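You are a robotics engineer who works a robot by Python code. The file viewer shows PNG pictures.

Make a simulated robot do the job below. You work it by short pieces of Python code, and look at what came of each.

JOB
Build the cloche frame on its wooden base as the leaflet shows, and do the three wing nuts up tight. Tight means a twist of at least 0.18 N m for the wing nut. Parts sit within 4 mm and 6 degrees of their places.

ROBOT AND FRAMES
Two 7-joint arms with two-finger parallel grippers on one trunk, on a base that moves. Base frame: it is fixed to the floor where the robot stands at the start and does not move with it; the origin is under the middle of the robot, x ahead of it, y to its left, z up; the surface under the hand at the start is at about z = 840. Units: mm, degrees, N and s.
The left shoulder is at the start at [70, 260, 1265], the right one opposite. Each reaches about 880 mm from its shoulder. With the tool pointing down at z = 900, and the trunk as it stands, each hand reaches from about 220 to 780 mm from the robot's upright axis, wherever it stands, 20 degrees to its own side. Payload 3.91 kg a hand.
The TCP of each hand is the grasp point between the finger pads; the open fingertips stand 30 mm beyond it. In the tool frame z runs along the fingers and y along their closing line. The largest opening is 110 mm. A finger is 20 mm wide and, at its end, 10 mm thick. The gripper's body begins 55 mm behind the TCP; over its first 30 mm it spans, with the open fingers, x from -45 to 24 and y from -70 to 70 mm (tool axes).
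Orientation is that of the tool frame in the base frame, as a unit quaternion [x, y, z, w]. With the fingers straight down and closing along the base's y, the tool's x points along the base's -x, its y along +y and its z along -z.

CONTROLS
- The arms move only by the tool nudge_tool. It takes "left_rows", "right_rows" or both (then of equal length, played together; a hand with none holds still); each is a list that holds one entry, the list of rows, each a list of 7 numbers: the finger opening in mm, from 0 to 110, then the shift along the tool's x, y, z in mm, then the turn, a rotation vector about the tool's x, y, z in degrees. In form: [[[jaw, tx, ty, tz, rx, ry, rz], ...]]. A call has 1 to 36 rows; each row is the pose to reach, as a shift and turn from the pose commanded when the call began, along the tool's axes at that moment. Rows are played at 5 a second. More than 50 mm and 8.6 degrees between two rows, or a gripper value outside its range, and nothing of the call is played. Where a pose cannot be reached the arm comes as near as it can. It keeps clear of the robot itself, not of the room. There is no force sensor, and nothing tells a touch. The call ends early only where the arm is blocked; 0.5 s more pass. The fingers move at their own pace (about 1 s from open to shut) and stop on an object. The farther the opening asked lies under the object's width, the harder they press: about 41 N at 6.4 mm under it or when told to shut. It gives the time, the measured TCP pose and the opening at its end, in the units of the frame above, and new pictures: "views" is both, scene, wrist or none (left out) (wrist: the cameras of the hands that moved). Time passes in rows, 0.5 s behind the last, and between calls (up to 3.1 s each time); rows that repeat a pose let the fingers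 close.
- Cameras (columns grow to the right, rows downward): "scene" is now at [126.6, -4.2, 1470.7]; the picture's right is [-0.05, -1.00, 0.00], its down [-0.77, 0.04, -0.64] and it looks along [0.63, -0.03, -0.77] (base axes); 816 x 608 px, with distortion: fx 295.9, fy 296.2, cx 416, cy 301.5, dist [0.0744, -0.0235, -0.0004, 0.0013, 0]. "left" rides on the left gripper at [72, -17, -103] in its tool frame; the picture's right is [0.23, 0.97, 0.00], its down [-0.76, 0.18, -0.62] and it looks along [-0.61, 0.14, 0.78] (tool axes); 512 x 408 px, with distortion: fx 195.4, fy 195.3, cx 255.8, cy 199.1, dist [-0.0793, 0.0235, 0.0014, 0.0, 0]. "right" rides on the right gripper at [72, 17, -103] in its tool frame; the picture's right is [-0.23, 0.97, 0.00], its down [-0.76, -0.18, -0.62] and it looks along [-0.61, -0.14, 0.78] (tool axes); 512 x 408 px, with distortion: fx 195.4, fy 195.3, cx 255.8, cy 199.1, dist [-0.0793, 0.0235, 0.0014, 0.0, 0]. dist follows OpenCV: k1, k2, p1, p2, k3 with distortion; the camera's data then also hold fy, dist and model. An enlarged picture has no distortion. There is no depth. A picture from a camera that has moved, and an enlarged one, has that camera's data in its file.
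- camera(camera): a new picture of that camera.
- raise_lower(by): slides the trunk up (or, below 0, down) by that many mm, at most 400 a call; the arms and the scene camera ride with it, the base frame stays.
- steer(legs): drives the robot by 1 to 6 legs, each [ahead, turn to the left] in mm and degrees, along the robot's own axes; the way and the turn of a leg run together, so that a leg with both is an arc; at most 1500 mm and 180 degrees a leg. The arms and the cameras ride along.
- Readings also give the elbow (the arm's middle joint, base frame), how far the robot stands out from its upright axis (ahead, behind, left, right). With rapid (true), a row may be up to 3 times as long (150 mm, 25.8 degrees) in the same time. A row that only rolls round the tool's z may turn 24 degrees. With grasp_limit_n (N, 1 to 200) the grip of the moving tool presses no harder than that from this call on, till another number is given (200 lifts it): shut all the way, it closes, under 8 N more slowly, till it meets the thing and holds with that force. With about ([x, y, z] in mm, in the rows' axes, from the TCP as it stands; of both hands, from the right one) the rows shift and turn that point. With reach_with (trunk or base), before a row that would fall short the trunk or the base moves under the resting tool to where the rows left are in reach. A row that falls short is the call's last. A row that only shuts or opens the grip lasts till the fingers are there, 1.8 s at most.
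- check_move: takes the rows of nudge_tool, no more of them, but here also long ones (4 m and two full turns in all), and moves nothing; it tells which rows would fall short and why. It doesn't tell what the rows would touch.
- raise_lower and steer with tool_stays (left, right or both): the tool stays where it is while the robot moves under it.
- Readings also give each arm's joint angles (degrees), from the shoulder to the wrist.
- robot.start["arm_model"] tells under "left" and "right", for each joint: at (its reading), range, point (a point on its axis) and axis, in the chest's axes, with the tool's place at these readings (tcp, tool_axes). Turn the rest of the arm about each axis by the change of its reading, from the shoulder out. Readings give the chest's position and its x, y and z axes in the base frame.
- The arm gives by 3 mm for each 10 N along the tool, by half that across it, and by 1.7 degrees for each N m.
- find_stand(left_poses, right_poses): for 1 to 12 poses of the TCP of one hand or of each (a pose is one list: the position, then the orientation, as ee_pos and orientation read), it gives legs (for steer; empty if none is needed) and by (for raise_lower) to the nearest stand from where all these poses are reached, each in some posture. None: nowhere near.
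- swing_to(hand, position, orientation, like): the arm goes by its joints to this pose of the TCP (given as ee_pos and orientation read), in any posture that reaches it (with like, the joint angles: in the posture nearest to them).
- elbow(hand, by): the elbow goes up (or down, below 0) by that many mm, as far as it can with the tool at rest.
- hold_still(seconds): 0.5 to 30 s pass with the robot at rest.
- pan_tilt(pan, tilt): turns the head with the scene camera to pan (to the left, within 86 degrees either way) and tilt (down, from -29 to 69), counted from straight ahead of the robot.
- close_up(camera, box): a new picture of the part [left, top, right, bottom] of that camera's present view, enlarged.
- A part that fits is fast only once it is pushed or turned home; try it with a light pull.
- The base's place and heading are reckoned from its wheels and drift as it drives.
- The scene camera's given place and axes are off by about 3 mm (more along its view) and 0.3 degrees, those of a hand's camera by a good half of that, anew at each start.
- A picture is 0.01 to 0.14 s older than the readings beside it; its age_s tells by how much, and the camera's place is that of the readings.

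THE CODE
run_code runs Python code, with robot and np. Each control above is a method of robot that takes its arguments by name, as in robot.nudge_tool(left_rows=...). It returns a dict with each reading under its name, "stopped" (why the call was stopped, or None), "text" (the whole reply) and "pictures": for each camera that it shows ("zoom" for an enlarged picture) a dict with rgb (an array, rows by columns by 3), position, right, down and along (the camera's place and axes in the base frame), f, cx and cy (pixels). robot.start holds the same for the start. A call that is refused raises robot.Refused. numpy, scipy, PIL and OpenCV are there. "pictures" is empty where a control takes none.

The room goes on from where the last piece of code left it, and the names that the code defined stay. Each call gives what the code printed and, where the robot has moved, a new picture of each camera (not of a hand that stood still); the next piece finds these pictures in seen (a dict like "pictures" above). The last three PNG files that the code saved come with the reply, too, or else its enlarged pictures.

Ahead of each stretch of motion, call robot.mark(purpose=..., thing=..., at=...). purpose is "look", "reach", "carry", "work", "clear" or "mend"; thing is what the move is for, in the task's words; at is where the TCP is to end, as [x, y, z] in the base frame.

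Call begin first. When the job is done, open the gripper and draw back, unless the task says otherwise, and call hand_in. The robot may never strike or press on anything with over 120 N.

Request:
begin()

```text
The code runs in /workdir/runs/start0.
t: 0.0
left_ee_pos: [609.9, 216.4, 1118.2]
left_orientation: [0.0, 1.0, 0.0, 0.0]
left_opening: 110.2
left_joint angles: [111.8, 19.5, -110.1, 74.5, -83.6, 23.1, 142.7]
left_elbow: [414.8, 359.8, 1391.3]
right_ee_pos: [536.3, -272.9, 1114.4]
right_orientation: [0.0, 1.0, 0.0, -0.001]
right_opening: 110.1
right_joint angles: [114.3, 34.2, -107.4, 99.1, -83.7, 19.2, 152.9]
right_elbow: [370.4, -448.4, 1392.2]
trunk travel left (down, up): [-775.0, 165.0]
robot x, y, heading: [-0.6, -0.9, -0.1]
stands out: [663.0, 284.0, 439.0, 524.0]
chest position: [-0.5, 0.2, 1265.6]
chest axes: [[1.0, 0.0, -0.0002], [0.0, 1.0, 0.0], [0.0002, 0.0, 1.0]]
head pan, tilt: [-3.1, 50.6]
at 0 s; pictures: scene, right, left
```

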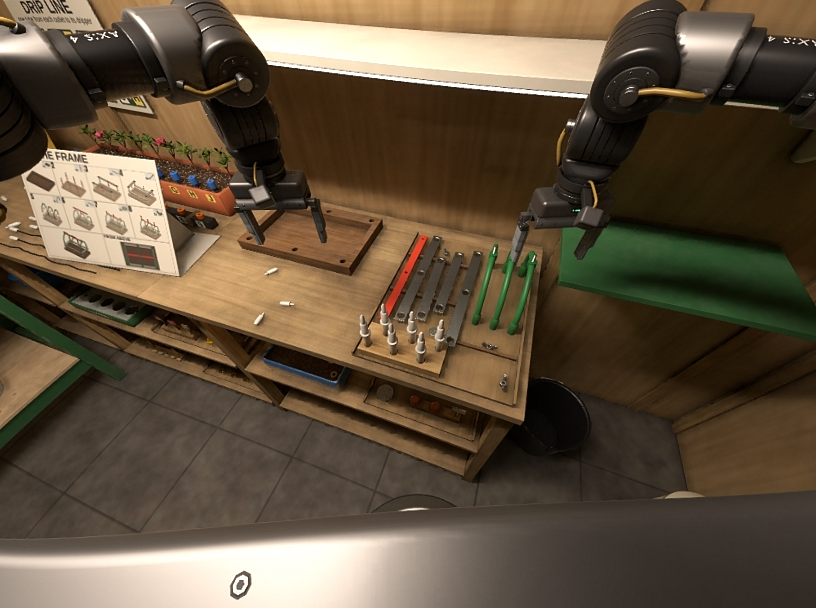

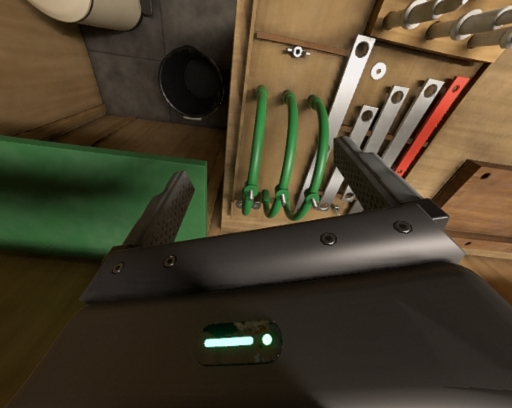

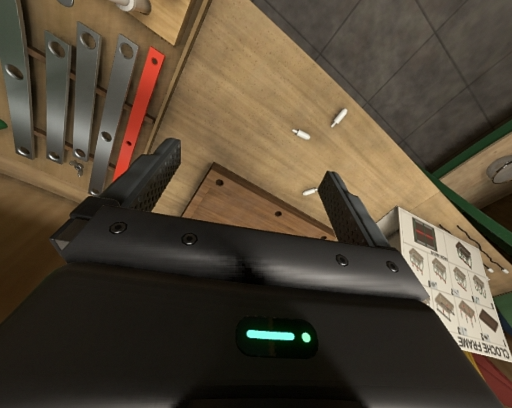

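```python
import numpy as np, cv2
from PIL import Image
print(robot.start.keys())
r=robot.close_up(camera='scene',box=[15,140,195,285])
print(r['text'])
z=r['pictures']['zoom']; print({k:(v if k!='rgb' else v.shape) for k,v in z.items()})
Image.fromarray(z['rgb']).save('leaf.png')
r=robot.close_up(camera='scene',box=[345,220,555,410])
Image.fromarray(r['pictures']['zoom']['rgb']).save('tray.png')
r=robot.close_up(camera='scene',box=[225,190,395,340])
Image.fromarray(r['pictures']['zoom']['rgb']).save('base.png')
print(robot.start['arm_model'])
```

```text
dict_keys(['stopped', 'text', 't', 'left_ee_pos', 'left_orientation', 'left_opening', 'left_joint angles', 'left_elbow', 'right_ee_pos', 'right_orientation', 'right_opening', 'right_joint angles', 'right_elbow', 'trunk travel left (down, up)', 'robot x, y, heading', 'stands out', 'chest position', 'chest axes', 'head pan, tilt', 'pictures', 'arm_model'])
4.35 times; it has an f, cx and cy of its own
{'position': array([ 126.6,   -4.2, 1470.7]), 'right': array([-0.0535, -0.9986,  0.    ]), 'down': array([-0.7714,  0.0413, -0.635 ]), 'along': array([ 0.6341, -0.0339, -0.7725]), 'f': 1287.9, 'cx': 1700.0, 'cy': 672.9, 'age_s': 0.09, 'rgb': (606, 816, 3)}
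{'left': {'at': [111.79, 19.47, -110.08, 74.48, -83.65, 23.05, 142.68], 'range': [[-66.0, 170.0], [-23.0, 147.0], [-147.0, 147.0], [2.0, 144.0], [-84.0, 84.0], [-115.0, 115.0], [-172.0, 172.0]], 'point': [[69.7, 187.8, 0.1], [69.7, 260.2, 0.1], [169.1, 298.0, 39.8], [413.9, 358.9, 126.3], [584.5, 198.9, 114.9], [608.6, 217.2, 43.6], [608.6, 217.2, -11.4]], 'axis': [[0.0, -1.0, 0.0], [-0.3714, 0.0, 0.9285], [-0.8754, -0.3333, -0.3501], [0.2426, 0.3236, -0.9146], [-0.7316, -0.5581, -0.3915], [-0.6064, 0.7952, -0.0004], [-0.0002, 0.0003, 1.0]], 'slides': [False, False, False, False, False, False, False], 'tcp': [608.7, 217.2, -146.4], 'tool_axes': [[-1.0, -0.0001, -0.0002], [-0.0001, 1.0, -0.0003], [0.0002, -0.0003, -1.0]]}, 'right': {'at': [114.29, 34.19, -107.39, 99.07, -83.65, 19.16, 152.91], 'range': [[-66.0, 170.0], [-23.0, 147.0], [-147.0, 147.0], [2.0, 144.0], [-84.0, 84.0], [-115.0, 115.0], [-172.0, 172.0]], 'point': [[69.7, -187.7, 0.1], [69.7, -260.1, 0.1], [155.3, -323.9, 38.7], [374.0, -448.3, 127.3], [512.6, -260.1, 113.2], [535.3, -271.7, 40.0], [535.3, -271.7, -15.0]], 'axis': [[0.0, -1.0, 0.0], [0.4116, 0.0, -0.9114], [0.7539, -0.5619, 0.3405], [-0.2397, 0.2472, 0.9388], [0.8409, -0.4304, 0.3281], [0.4557, 0.8901, -0.0002], [-0.0002, -0.0002, -1.0]], 'slides': [False, False, False, False, False, False, False], 'tcp': [535.2, -271.8, -150.0], 'tool_axes': [[-1.0, 0.0004, 0.0002], [0.0004, 1.0, -0.0002], [-0.0002, -0.0002, -1.0]]}}
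at 0 s; pictures: leaf.png, tray.png, base.png
```

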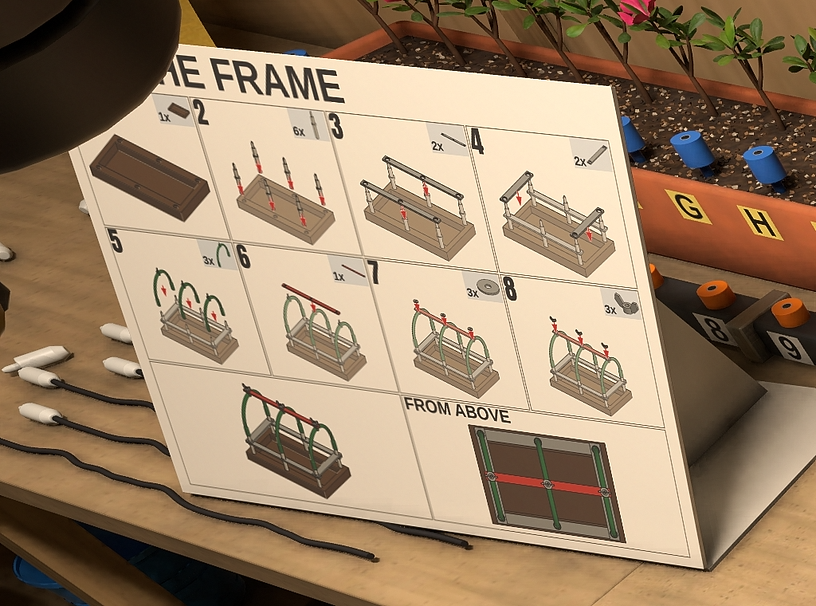

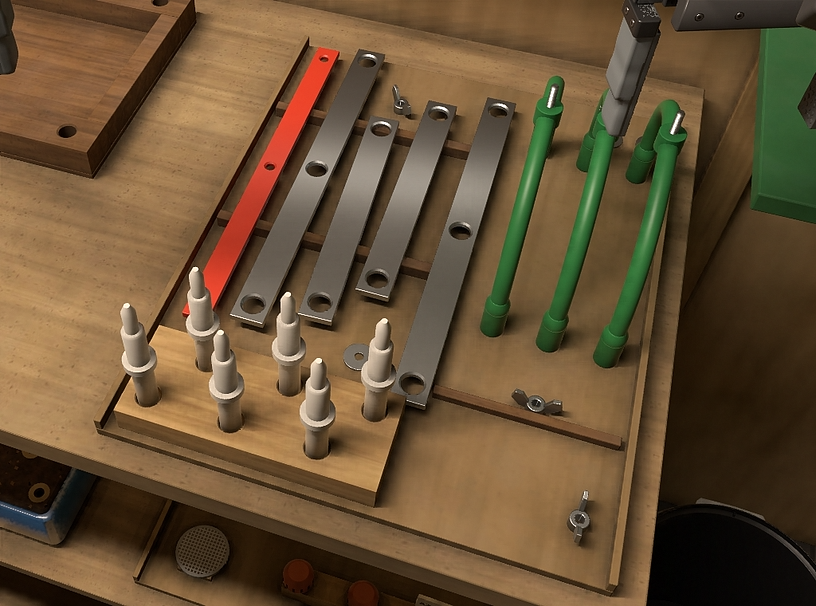

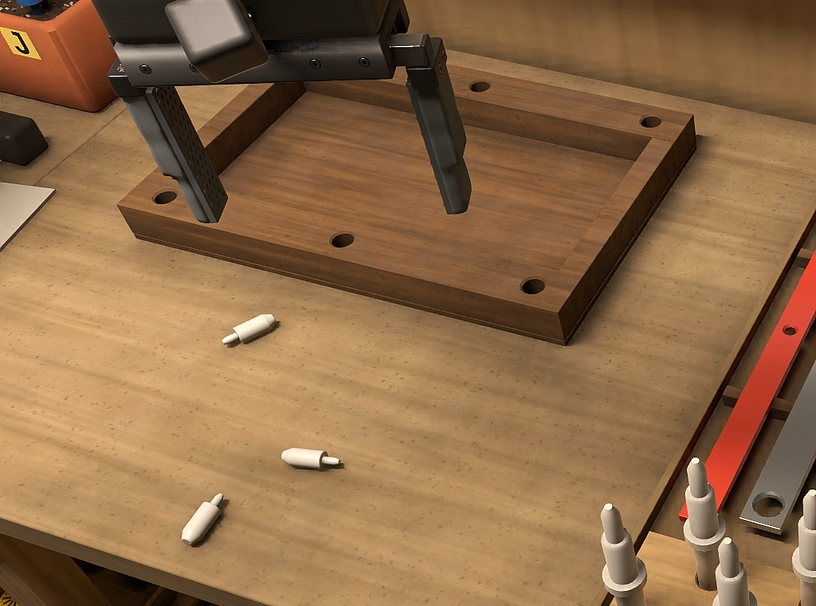

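```python
def zoom(cam,box,name=None,up=1):
    r=robot.close_up(camera=cam,box=[int(round(b)) for b in box]); z=r['pictures']['zoom']
    if name:
        im=Image.fromarray(z['rgb'])
        if up!=1: im=im.resize((int(im.width*up),int(im.height*up)),Image.LANCZOS)
        im.save(name)
    return z
z=zoom('scene',[25,155,105,215],'a.png',1.5)
z=zoom('scene',[85,160,165,220],'b.png',1.5)
z=zoom('scene',[40,190,175,280],'c.png',1.8)
```

```text
at 0 s; pictures: a.png, b.png, c.png
```

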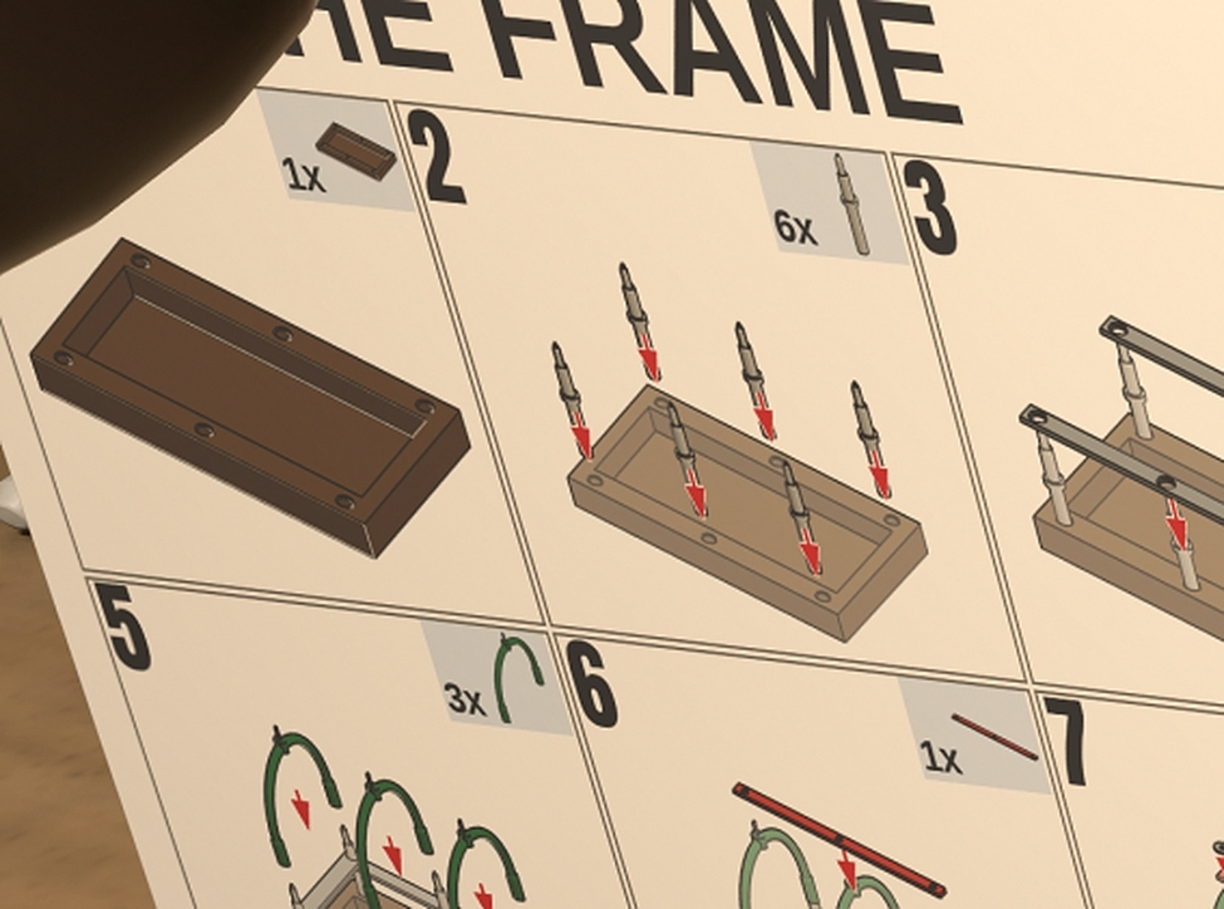

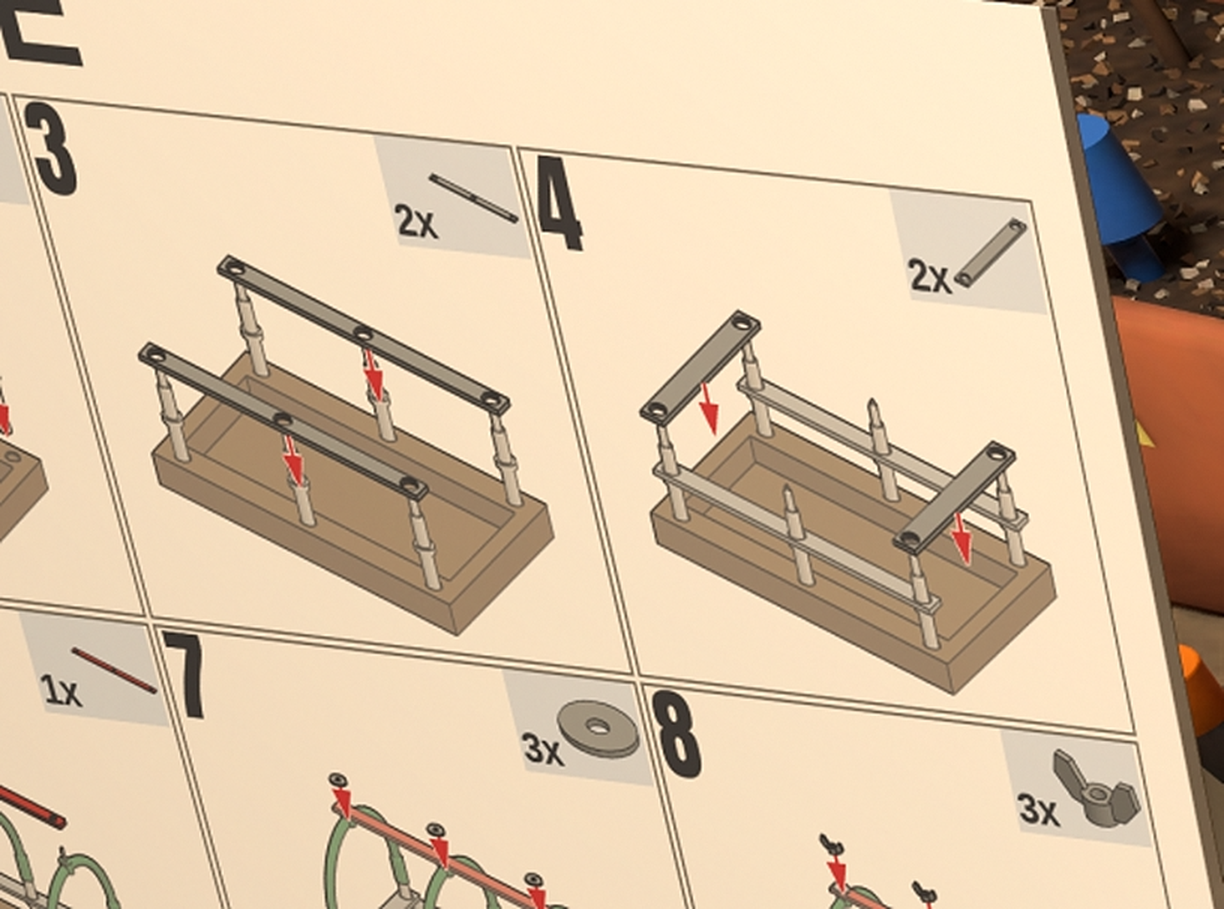

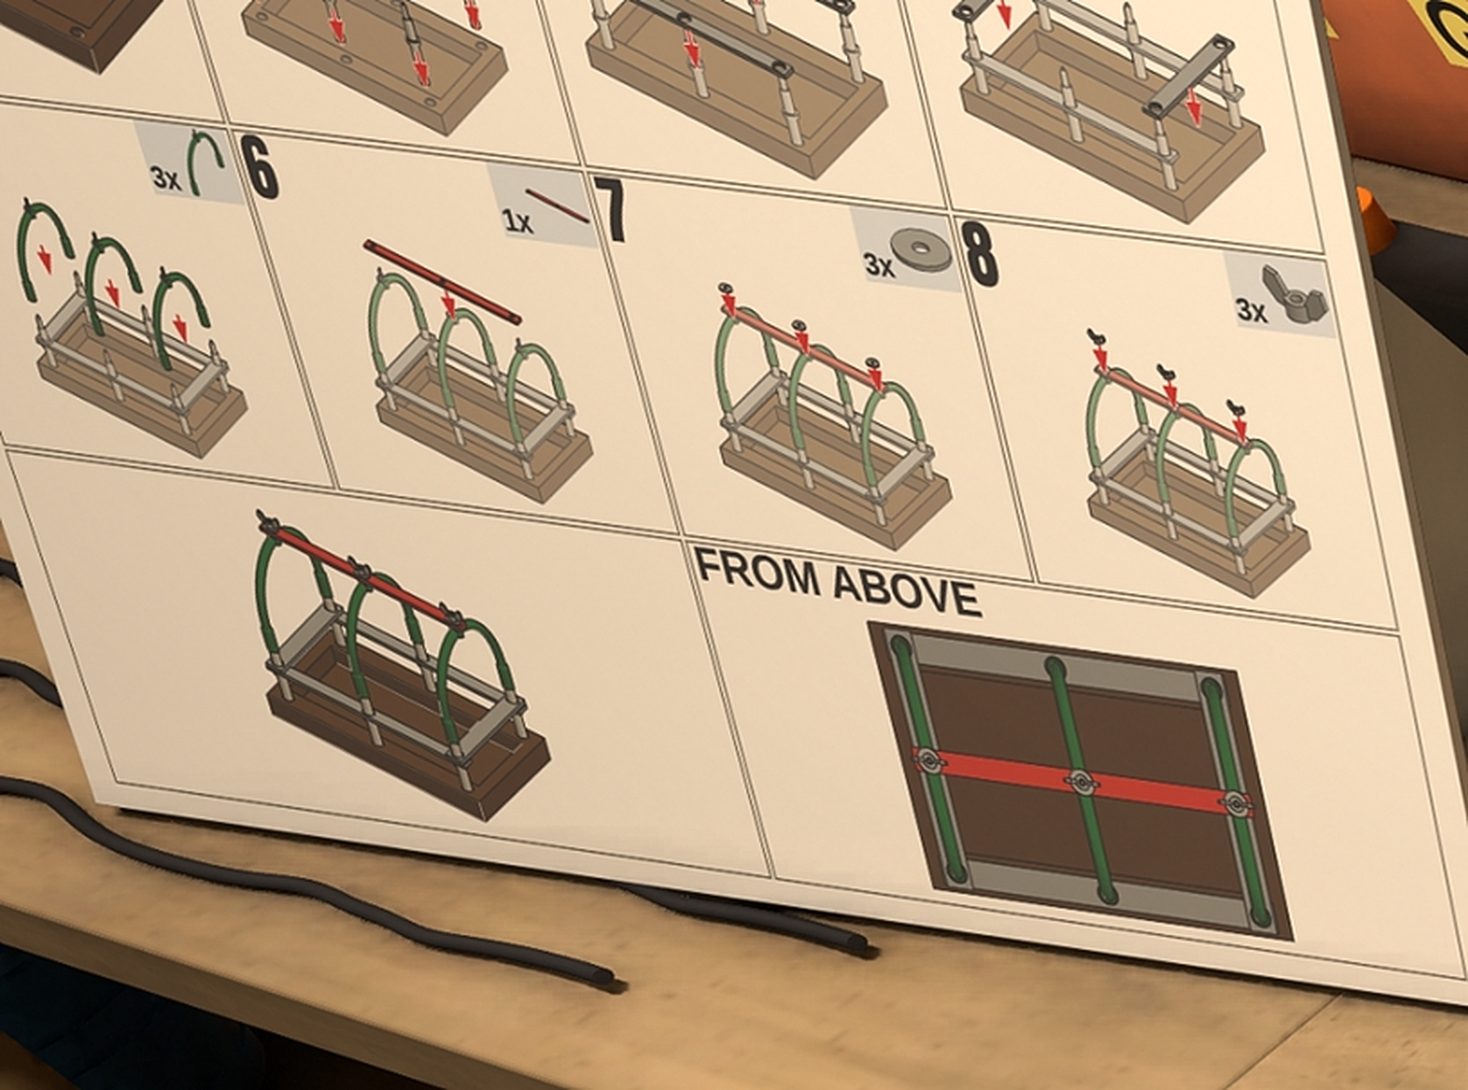

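```python
Z={}
Z['s_posts']=zoom('scene',[345,295,465,385],'a.png',1.5)
Z['s_rails']=zoom('scene',[375,225,505,322],'b.png',1.5)
Z['s_hoops']=zoom('scene',[440,235,570,345],'c.png',1.5)
```

```text
at 0 s; pictures: a.png, b.png, c.png
```

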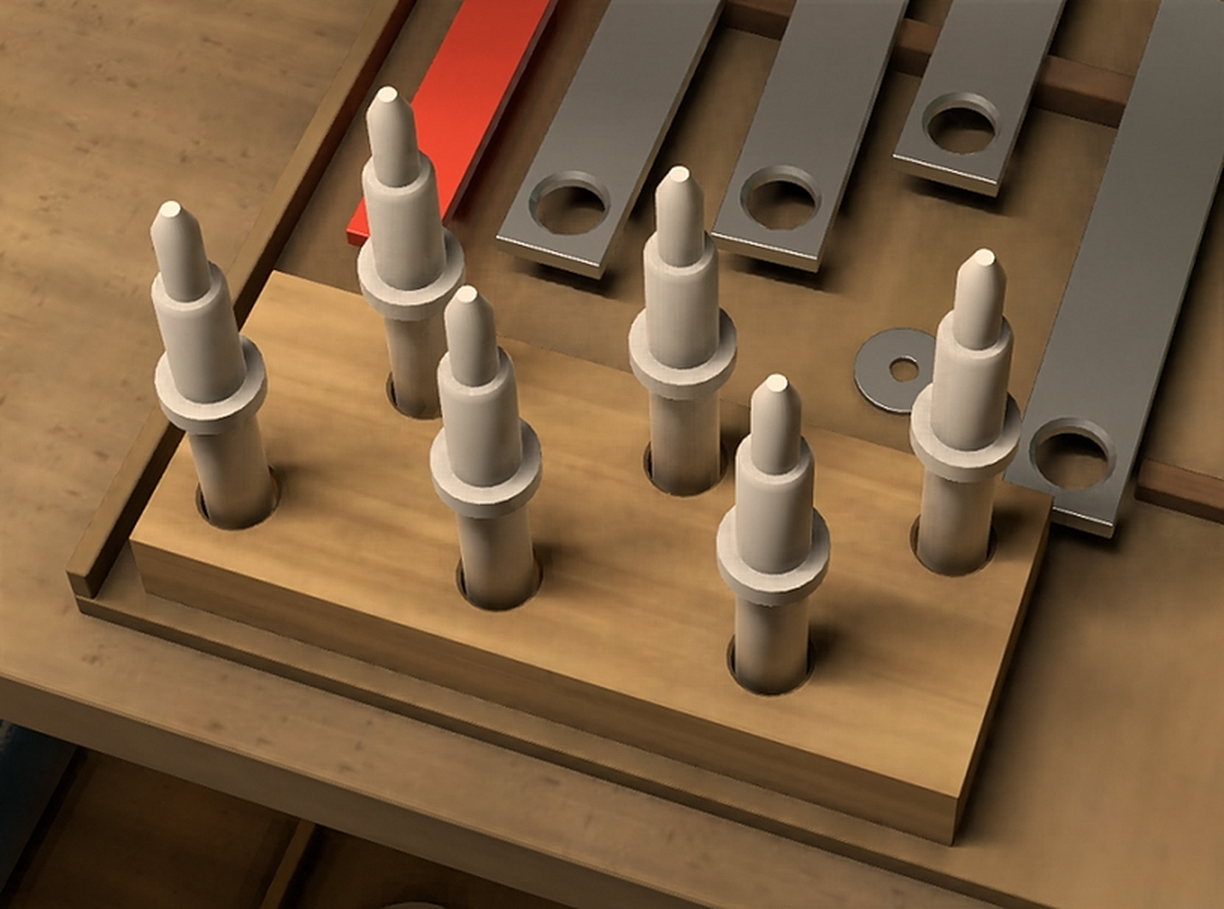

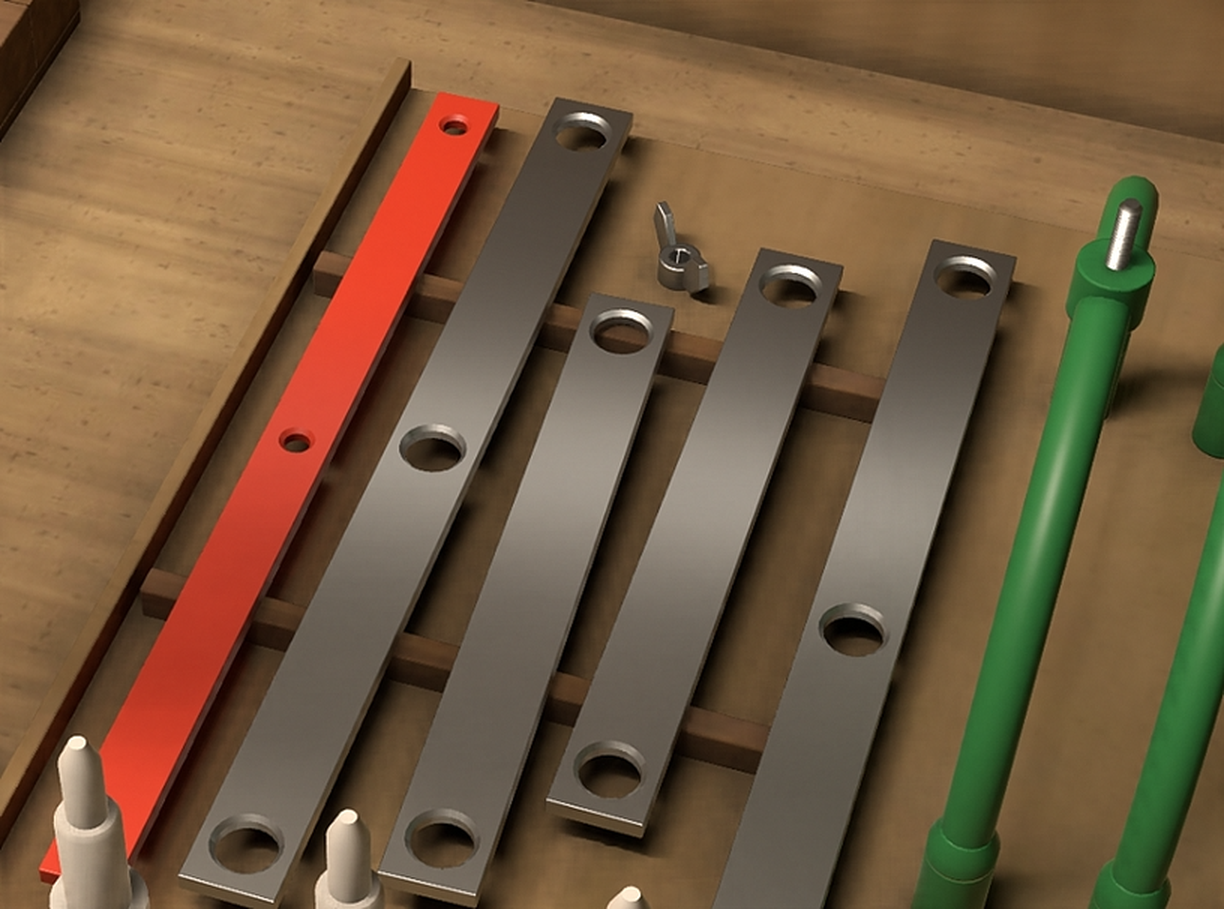

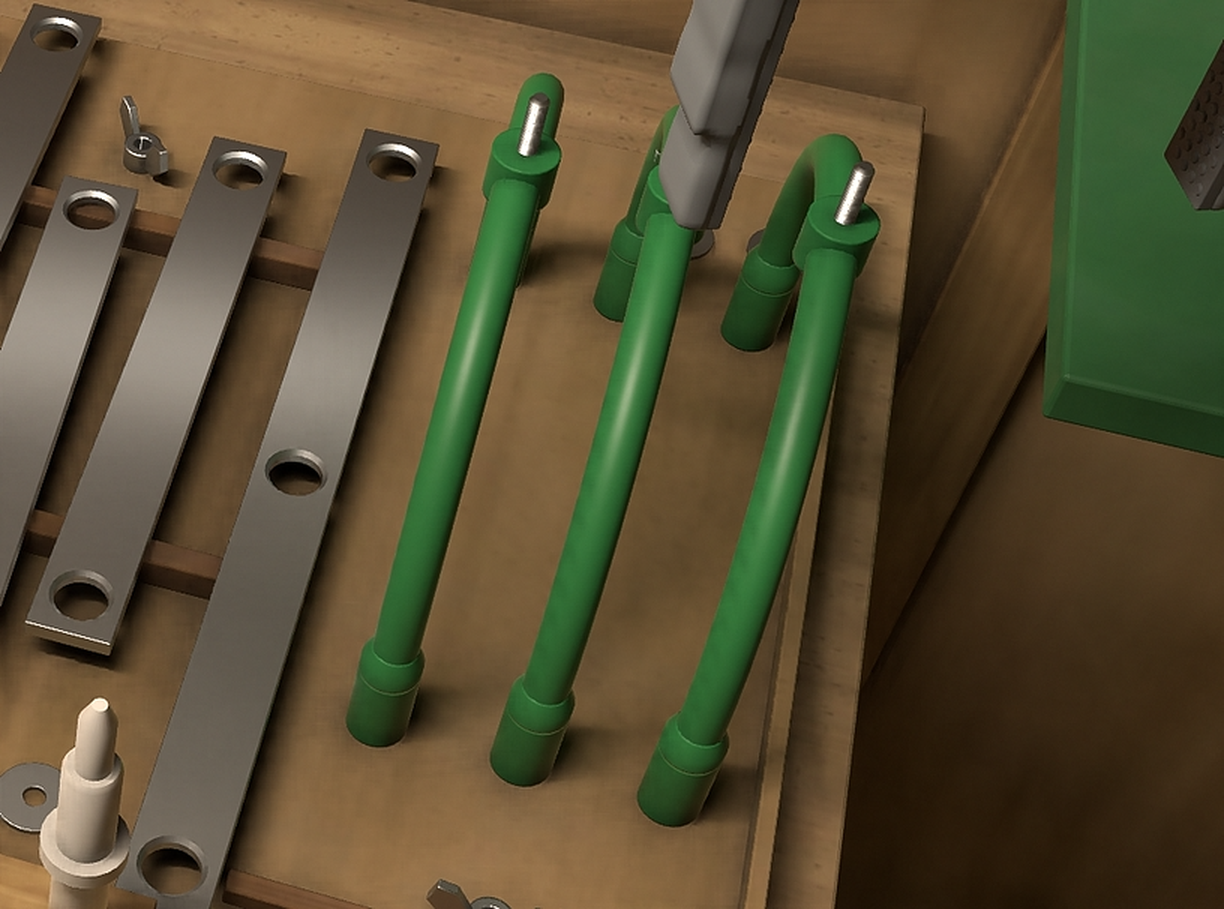

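```python
Z['r_hoops']=zoom('right',[220,60,400,230],'a.png',2)
Z['r_posts']=zoom('right',[330,0,512,140],'b.png',2)
Z['l_rails']=zoom('left',[0,0,230,210],'c.png',2)
for k,z in Z.items(): print(k,{a:(v if a!='rgb' else v.shape) for a,v in z.items()})
```

```text
s_posts {'position': array([ 126.6,   -4.2, 1470.7]), 'right': array([-0.0535, -0.9986,  0.    ]), 'down': array([-0.7714,  0.0413, -0.635 ]), 'along': array([ 0.6341, -0.0339, -0.7725]), 'f': 2002.8, 'cx': 482.0, 'cy': 44.0, 'age_s': 0.09, 'rgb': (606, 816, 3)}
s_rails {'position': array([ 126.6,   -4.2, 1470.7]), 'right': array([-0.0535, -0.9986,  0.    ]), 'down': array([-0.7714,  0.0413, -0.635 ]), 'along': array([ 0.6341, -0.0339, -0.7725]), 'f': 1859.0, 'cx': 259.3, 'cy': 477.1, 'age_s': 0.09, 'rgb': (606, 816, 3)}
s_hoops {'position': array([ 126.6,   -4.2, 1470.7]), 'right': array([-0.0535, -0.9986,  0.    ]), 'down': array([-0.7714,  0.0413, -0.635 ]), 'along': array([ 0.6341, -0.0339, -0.7725]), 'f': 1636.5, 'cx': -75.5, 'cy': 365.5, 'age_s': 0.09, 'rgb': (606, 816, 3)}
r_hoops {'position': array([ 462.6, -253.6, 1217.8]), 'right': array([0.2277, 0.9738, 0.001 ]), 'down': array([ 0.7617, -0.1787,  0.6228]), 'along': array([ 0.6066, -0.1411, -0.7824]), 'f': 442.2, 'cx': 123.9, 'cy': 337.1, 'age_s': 0.106, 'rgb': (410, 512, 3)}
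r_posts {'position': array([ 462.6, -253.6, 1217.8]), 'right': array([0.2277, 0.9738, 0.001 ]), 'down': array([ 0.7617, -0.1787,  0.6228]), 'along': array([ 0.6066, -0.1411, -0.7824]), 'f': 504.6, 'cx': -195.5, 'cy': 559.3, 'age_s': 0.106, 'rgb': (410, 512, 3)}
l_rails {'position': array([ 536.2,  201.4, 1221.9]), 'right': array([-0.2269,  0.9739, -0.002 ]), 'down': array([0.7614, 0.1786, 0.6231]), 'along': array([ 0.6072,  0.1398, -0.7821]), 'f': 354.4, 'cx': 508.5, 'cy': 389.3, 'age_s': 0.116, 'rgb': (410, 512, 3)}
at 0 s; pictures: a.png, b.png, c.png
```

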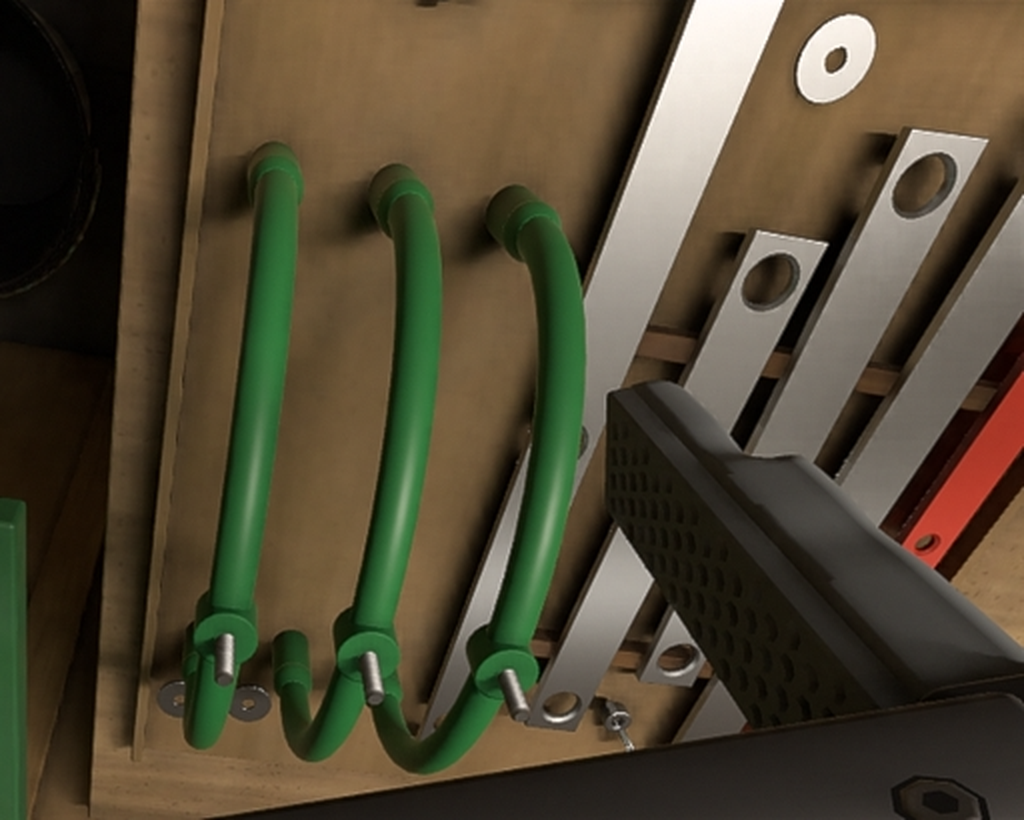

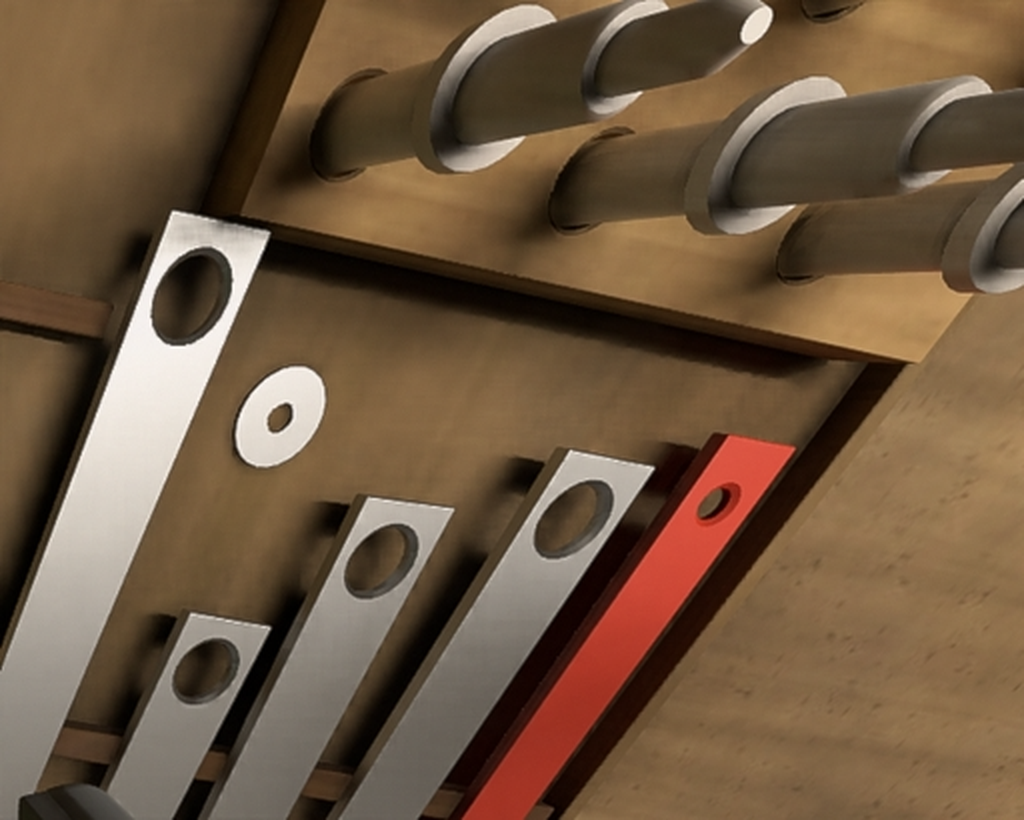

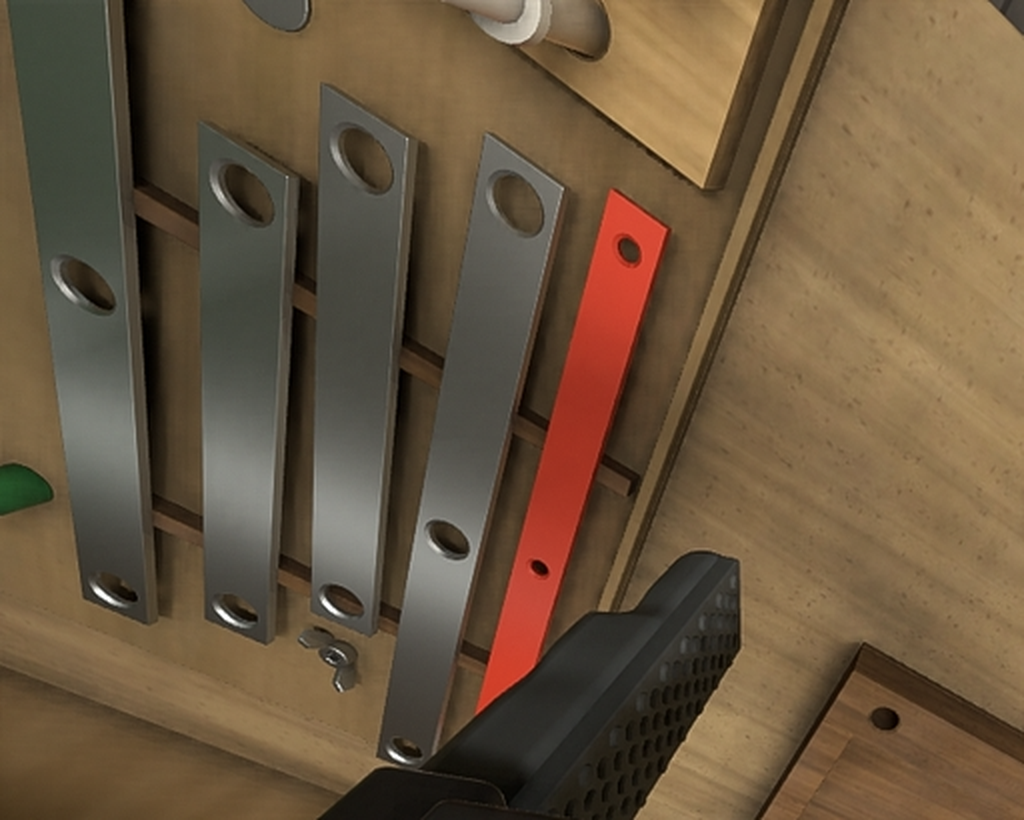

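```python
from scipy.spatial.transform import Rotation as Rot
from scipy.optimize import least_squares
np.set_printoptions(precision=1,suppress=True,linewidth=160)
def axes(p):
    M=np.array([p['right'],p['down'],p['along']],float).T
    U,S,Vt=np.linalg.svd(M); return U@Vt
def ray(p,u,v,up=1):
    u=(u+0.5)/up-0.5; v=(v+0.5)/up-0.5
    fy=p.get('fy',p['f'])
    if p.get('dist') is not None:
        K=np.array([[p['f'],0,p['cx']],[0,fy,p['cy']],[0,0,1.]])
        x,y=cv2.undistortPointsIter(np.array([[[u,v]]],float),K,np.array(p['dist'],float),None,None,(3,100,1e-9))[0,0]
    else: x=(u-p['cx'])/p['f']; y=(v-p['cy'])/fy
    d=axes(p)@np.array([x,y,1.]); return np.array(p['position'],float),d/np.linalg.norm(d)
def proj(p,P,up=1):
    P=np.atleast_2d(P).astype(float); c=(P-np.array(p['position']))@axes(p)
    x=c[:,0]/c[:,2]; y=c[:,1]/c[:,2]
    if p.get('dist') is not None:
        k1,k2,p1,p2,k3=p['dist']; r2=x*x+y*y; k=1+k1*r2+k2*r2**2+k3*r2**3
        x,y=x*k+2*p1*x*y+p2*(r2+2*x*x), y*k+p1*(r2+2*y*y)+2*p2*x*y
    uv=np.stack([x*p['f']+p['cx'],y*p.get('fy',p['f'])+p['cy']],1)
    return (uv+0.5)*up-0.5
def atz(p,u,v,z,up=1):
    o,d=ray(p,u,v,up); return o+d*(z-o[2])/d[2]
def tri(rays):
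    A=np.zeros((3,3)); b=np.zeros(3)
    for o,d in rays:
        M=np.eye(3)-np.outer(d,d); A+=M; b+=M@o
    P=np.linalg.solve(A,b)
    return P,np.array([np.linalg.norm(np.cross(P-o,d)) for o,d in rays])
S=lambda u,v:ray(Z['s_rails'],u,v,1.5); SP=lambda u,v:ray(Z['s_posts'],u,v,1.5); SH=lambda u,v:ray(Z['s_hoops'],u,v,1.5)
L=lambda u,v:ray(Z['l_rails'],u,v,2); RP=lambda u,v:ray(Z['r_posts'],u,v,2); RH=lambda u,v:ray(Z['r_hoops'],u,v,2)
F={'red_mid':[S(296,440),L(539,568),RH(927,543)],'red_near':[L(628,250),RP(718,504)],
'LA_far':[S(583,131),L(404,750)],'LA_mid':[S(432,447),L(447,539)],'LA_near':[S(246,844),L(515,203),RP(574,519)],
'SA_far':[S(622,331),L(341,601),RH(677,662)],'SA_near':[S(443,840),L(361,158),RP(380,561)],
'SB_far':[S(790,286),L(235,610),RH(561,707)],'SB_near':[S(610,770),L(241,192),RP(206,670)],
'LB_far':[S(966,277),L(113,590)],'LB_mid':[S(853,629),L(84,285)],'LB_near':[SP(1073,455),RP(191,296)],
'washer':[SP(903,369),RP(280,417)],'post_tip':[SP(984,256),RP(756,23)],
'h1_tip':[SH(539,99),RH(522,716)],'h3_tip':[SH(863,167),RH(224,678)],
'h1_boss':[SH(527,152),RH(504,673)],'h3_boss':[SH(844,221),RH(226,638)],
'nut_far':[S(680,256),L(334,656),RH(620,719)]}
for k,v in F.items(): print(k,*tri(v))
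print({k:{a:(b if a!='rgb' else b.shape) for a,b in v.items()} for k,v in robot.start['pictures'].items()})
```

```text
red_mid [727.1  -5.6 873. ] [2.6 1.9 1.9]
red_near [580.4  54.  873.6] [1.5 1.5]
LA_far [ 874.5 -110.   867.9] [0.7 0.7]
LA_mid [725.4 -49.3 868.9] [0.1 0.1]
LA_near [574.8  12.3 873.8] [2.2 2.  2. ]
SA_far [ 770.4 -109.7  873.1] [2.2 1.3 1.4]
SA_near [573.8 -40.7 873.4] [1.9 2.  2. ]
SB_far [ 788.1 -165.5  873.1] [1.9 1.7 1.5]
SB_near [594.8 -87.9 873.6] [1.7 1.9 2. ]
LB_far [ 793.  -225.4  870.1] [1.1 1.1]
LB_mid [ 644.5 -164.9  870.7] [0.3 0.3]
LB_near [ 493.2 -104.6  877.7] [0.2 0.2]
washer [529.2 -69.2 862.1] [0.2 0.2]
post_tip [468.6 -73.8 991.9] [0.2 0.2]
h1_tip [ 647.9 -214.1 1021.6] [0.3 0.3]
h3_tip [ 614.7 -295.9 1021.5] [0.3 0.3]
h1_boss [ 647.6 -214.8 1002. ] [0.1 0.1]
h3_boss [ 613.8 -295.7 1003. ] [0.1 0.1]
nut_far [ 813.2 -133.1  864.3] [2.7 2.  2.3]
{'scene': {'position': array([ 126.6,   -4.2, 1470.7]), 'right': array([-0.1, -1. ,  0. ]), 'down': array([-0.8,  0. , -0.6]), 'along': array([ 0.6, -0. , -0.8]), 'f': 295.9, 'cx': 416.0, 'cy': 301.5, 'fy': 296.2, 'dist': array([ 0.1, -0. , -0. ,  0. ,  0. ]), 'model': 'radial', 'age_s': 0.09, 'rgb': (608, 816, 3)}, 'right': {'position': array([ 462.6, -253.6, 1217.8]), 'right': array([0.2, 1. , 0. ]), 'down': array([ 0.8, -0.2,  0.6]), 'along': array([ 0.6, -0.1, -0.8]), 'f': 195.4, 'cx': 255.8, 'cy': 199.1, 'fy': 195.3, 'dist': array([-0.1,  0. ,  0. ,  0. ,  0. ]), 'model': 'radial', 'age_s': 0.106, 'rgb': (408, 512, 3)}, 'left': {'position': array([ 536.2,  201.4, 1221.9]), 'right': array([-0.2,  1. , -0. ]), 'down': array([0.8, 0.2, 0.6]), 'along': array([ 0.6,  0.1, -0.8]), 'f': 195.4, 'cx': 255.8, 'cy': 199.1, 'fy': 195.3, 'dist': array([-0.1,  0. ,  0. ,  0. ,  0. ]), 'model': 'radial',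 'age_s': 0.116, 'rgb': (408, 512, 3)}}
at 0 s; pictures: none, as the robot has not moved
```

```python
np.set_printoptions(precision=2,suppress=True,linewidth=160)
Z['s_base']=zoom('scene',[230,185,390,290],'a.png',1.5)
Z['l_base']=zoom('left',[170,140,350,260],'b.png',2)
Z['s_near']=zoom('scene',[440,320,550,420],'c.png',1.5)
S0=robot.start['pictures']
print(S0['scene']['dist'],S0['left']['dist'])
```

```text
[ 0.07 -0.02 -0.    0.    0.  ] [-0.08  0.02  0.    0.    0.  ]
at 0 s; pictures: a.png, b.png, c.png
```

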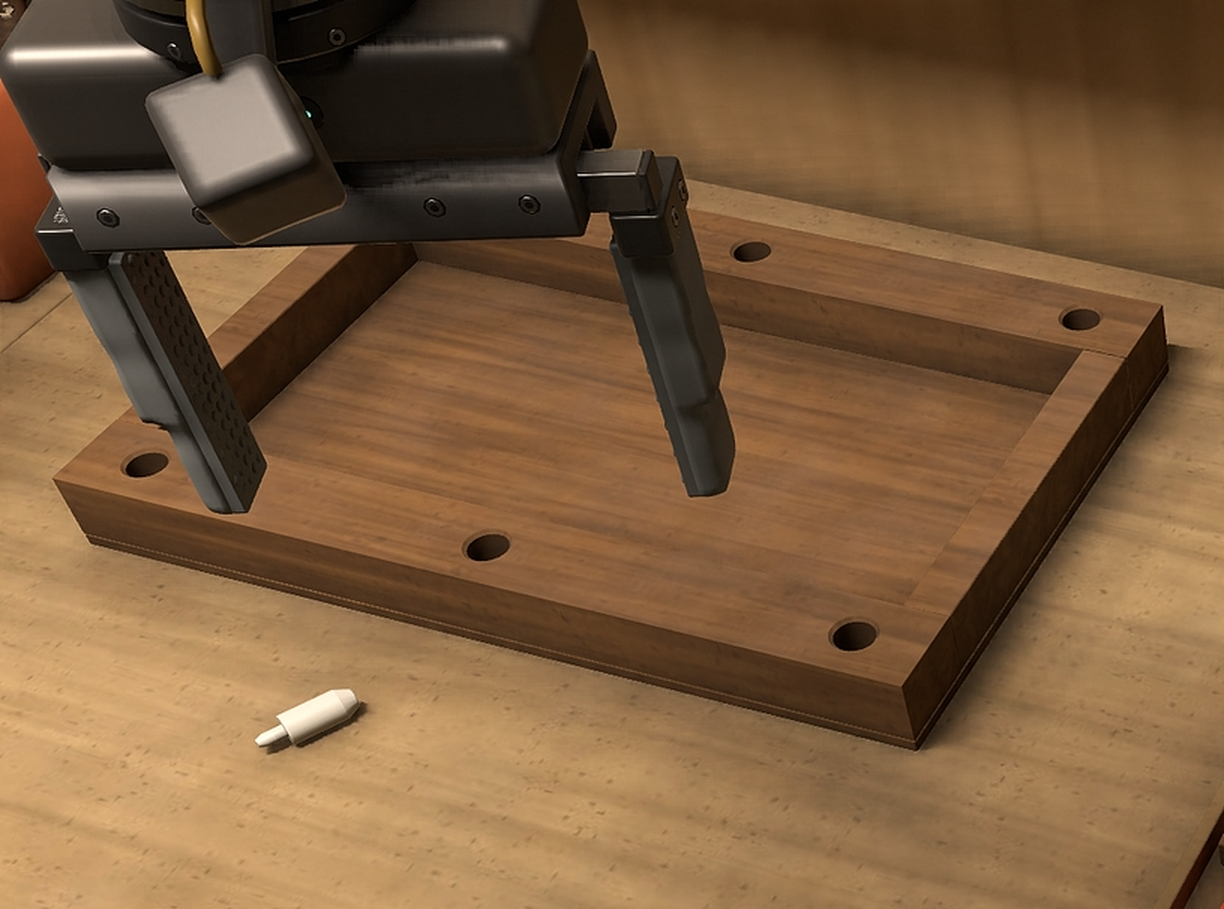

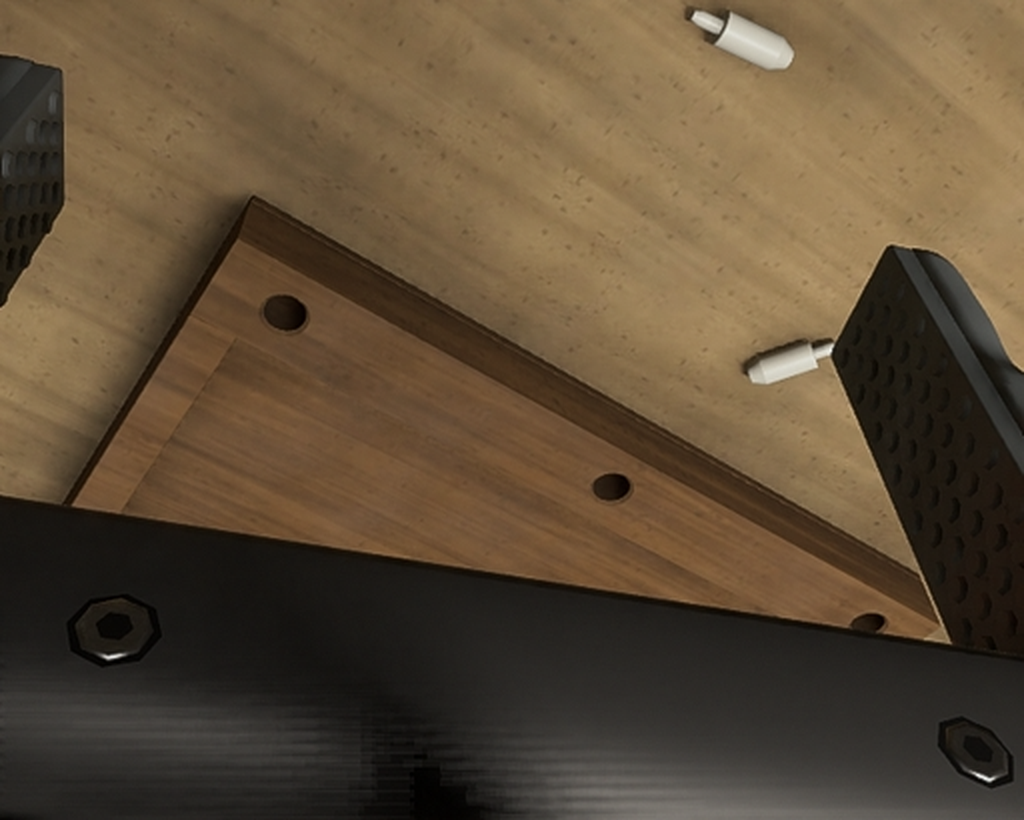

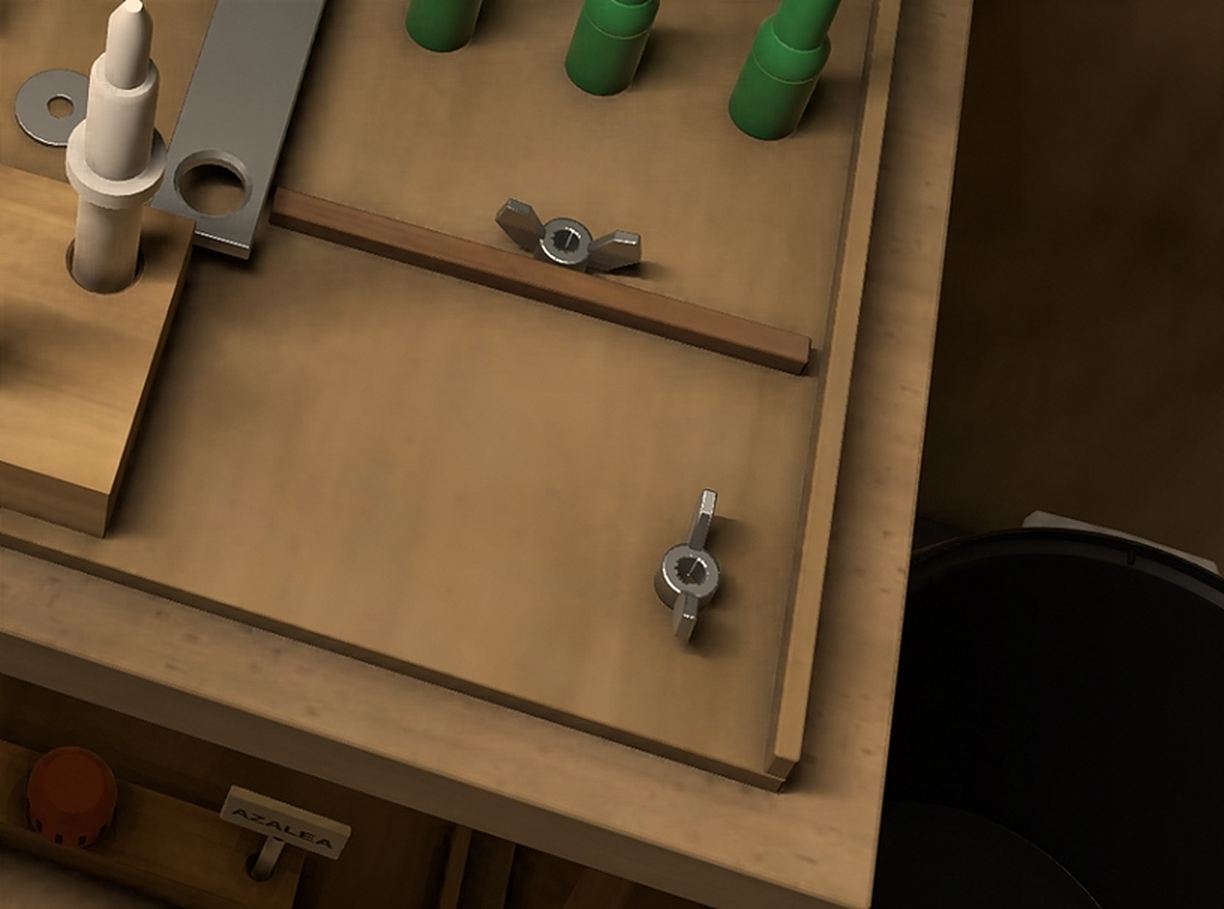

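```python
SB=lambda u,v:ray(Z['s_base'],u,v,1.5); LB=lambda u,v:ray(Z['l_base'],u,v,2)
F2={'h_nr':[SB(853.5,635),LB(284,313)],'h_nm':[SB(486.5,546),LB(611.5,487)],'h_nl':[SB(144,464),LB(869,623)],'c_top':[SB(902,685),LB(238,238)],'c_bot':[SB(918,748),LB(253,196)]}
for k,v in F2.items(): print(k,*tri(v))
for z in (880,885,890):
    H=[atz(Z['s_base'],u,v,z,1.5) for u,v in [(853.5,635),(486.5,546),(144,464),(1080.5,319),(750.5,251.5)]]
    print(z,np.array(H)[:,:2].tolist(),np.linalg.norm(H[0]-H[2]),np.linalg.norm(H[0]-H[3]))
s=S0['scene']
for n,uv in dict(front_r=(522,420),front_l=(150,305),front_ll=(0,255),back_r=(546,246),back_m=(385,215)).items(): print(n,atz(s,*uv,852))
def ortho(p,z,x0,x1,y0,y1,res=1.0,R=np.eye(2),O=(0,0)):
    xs=np.arange(x1,x0,-res); ys=np.arange(y1,y0,-res)
    X,Y=np.meshgrid(xs,ys,indexing='ij')
    P=np.stack([X.ravel(),Y.ravel()],1)@R.T+np.array(O)
    P=np.c_[P,np.full(len(P),z)]
    uv=proj(p,P).reshape(X.shape+(2,)).astype(np.float32)
    return cv2.remap(p['rgb'],uv[...,0],uv[...,1],cv2.INTER_CUBIC)
im=ortho(s,852,0,1300,-700,1100,1.5).copy()
for x in range(0,1301,100): cv2.line(im,(0,int((1300-x)/1.5)),(im.shape[1],int((1300-x)/1.5)),(0,255,255),1); cv2.putText(im,str(x),(2,int((1300-x)/1.5)-2),0,0.45,(255,255,0))
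for y in range(-700,1101,100): cv2.line(im,(int((1100-y)/1.5),0),(int((1100-y)/1.5),im.shape[0]),(0,255,255),1); cv2.putText(im,str(y),(int((1100-y)/1.5)+2,12),0,0.45,(255,255,0))
Image.fromarray(im).save('a.png')
```

```text
h_nr [782.17 176.58 871.47] [0.5 0.5]
h_nm [843.77 327.23 868.64] [1.45 1.45]
h_nl [884.15 464.93 884.31] [1.82 1.82]
c_top [753.01 156.07 872.07] [1. 1.]
c_bot [753.35 155.88 838.7 ] [1. 1.]
880 [[773.3943131945884, 173.75930314785538], [831.1532412499489, 319.8531397571415], [888.3575164343424, 466.0443829141281], [964.9746147428948, 97.66070405095925], [1022.1536002280445, 243.99788903867562]] 314.0813683635522 206.1407497945278
885 [[767.9195009955484, 172.25296064618064], [825.1895266634417, 317.11018106612113], [881.9095943382332, 462.0639835327659], [957.8781646434966, 96.7985006985726], [1014.5731566845535, 241.89700966641666]] 311.42281606658634 204.39586449069728
890 [[762.4446887965084, 170.74661814450587], [819.2258120769346, 314.3672223751008], [875.461672242124, 458.0835841514038], [950.7817145440985, 95.93629734618594], [1006.9927131410623, 239.7961302941577]] 308.76426376962047 202.6509791868668
front_r [ 315.83 -227.19  852.  ]
front_l [659.21 654.57 852.  ]
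front_ll [ 874.32 1175.66  852.  ]
back_r [ 837.42 -450.48  852.  ]
back_m [1034.54   56.91  852.  ]
at 0 s; pictures: a.png
```

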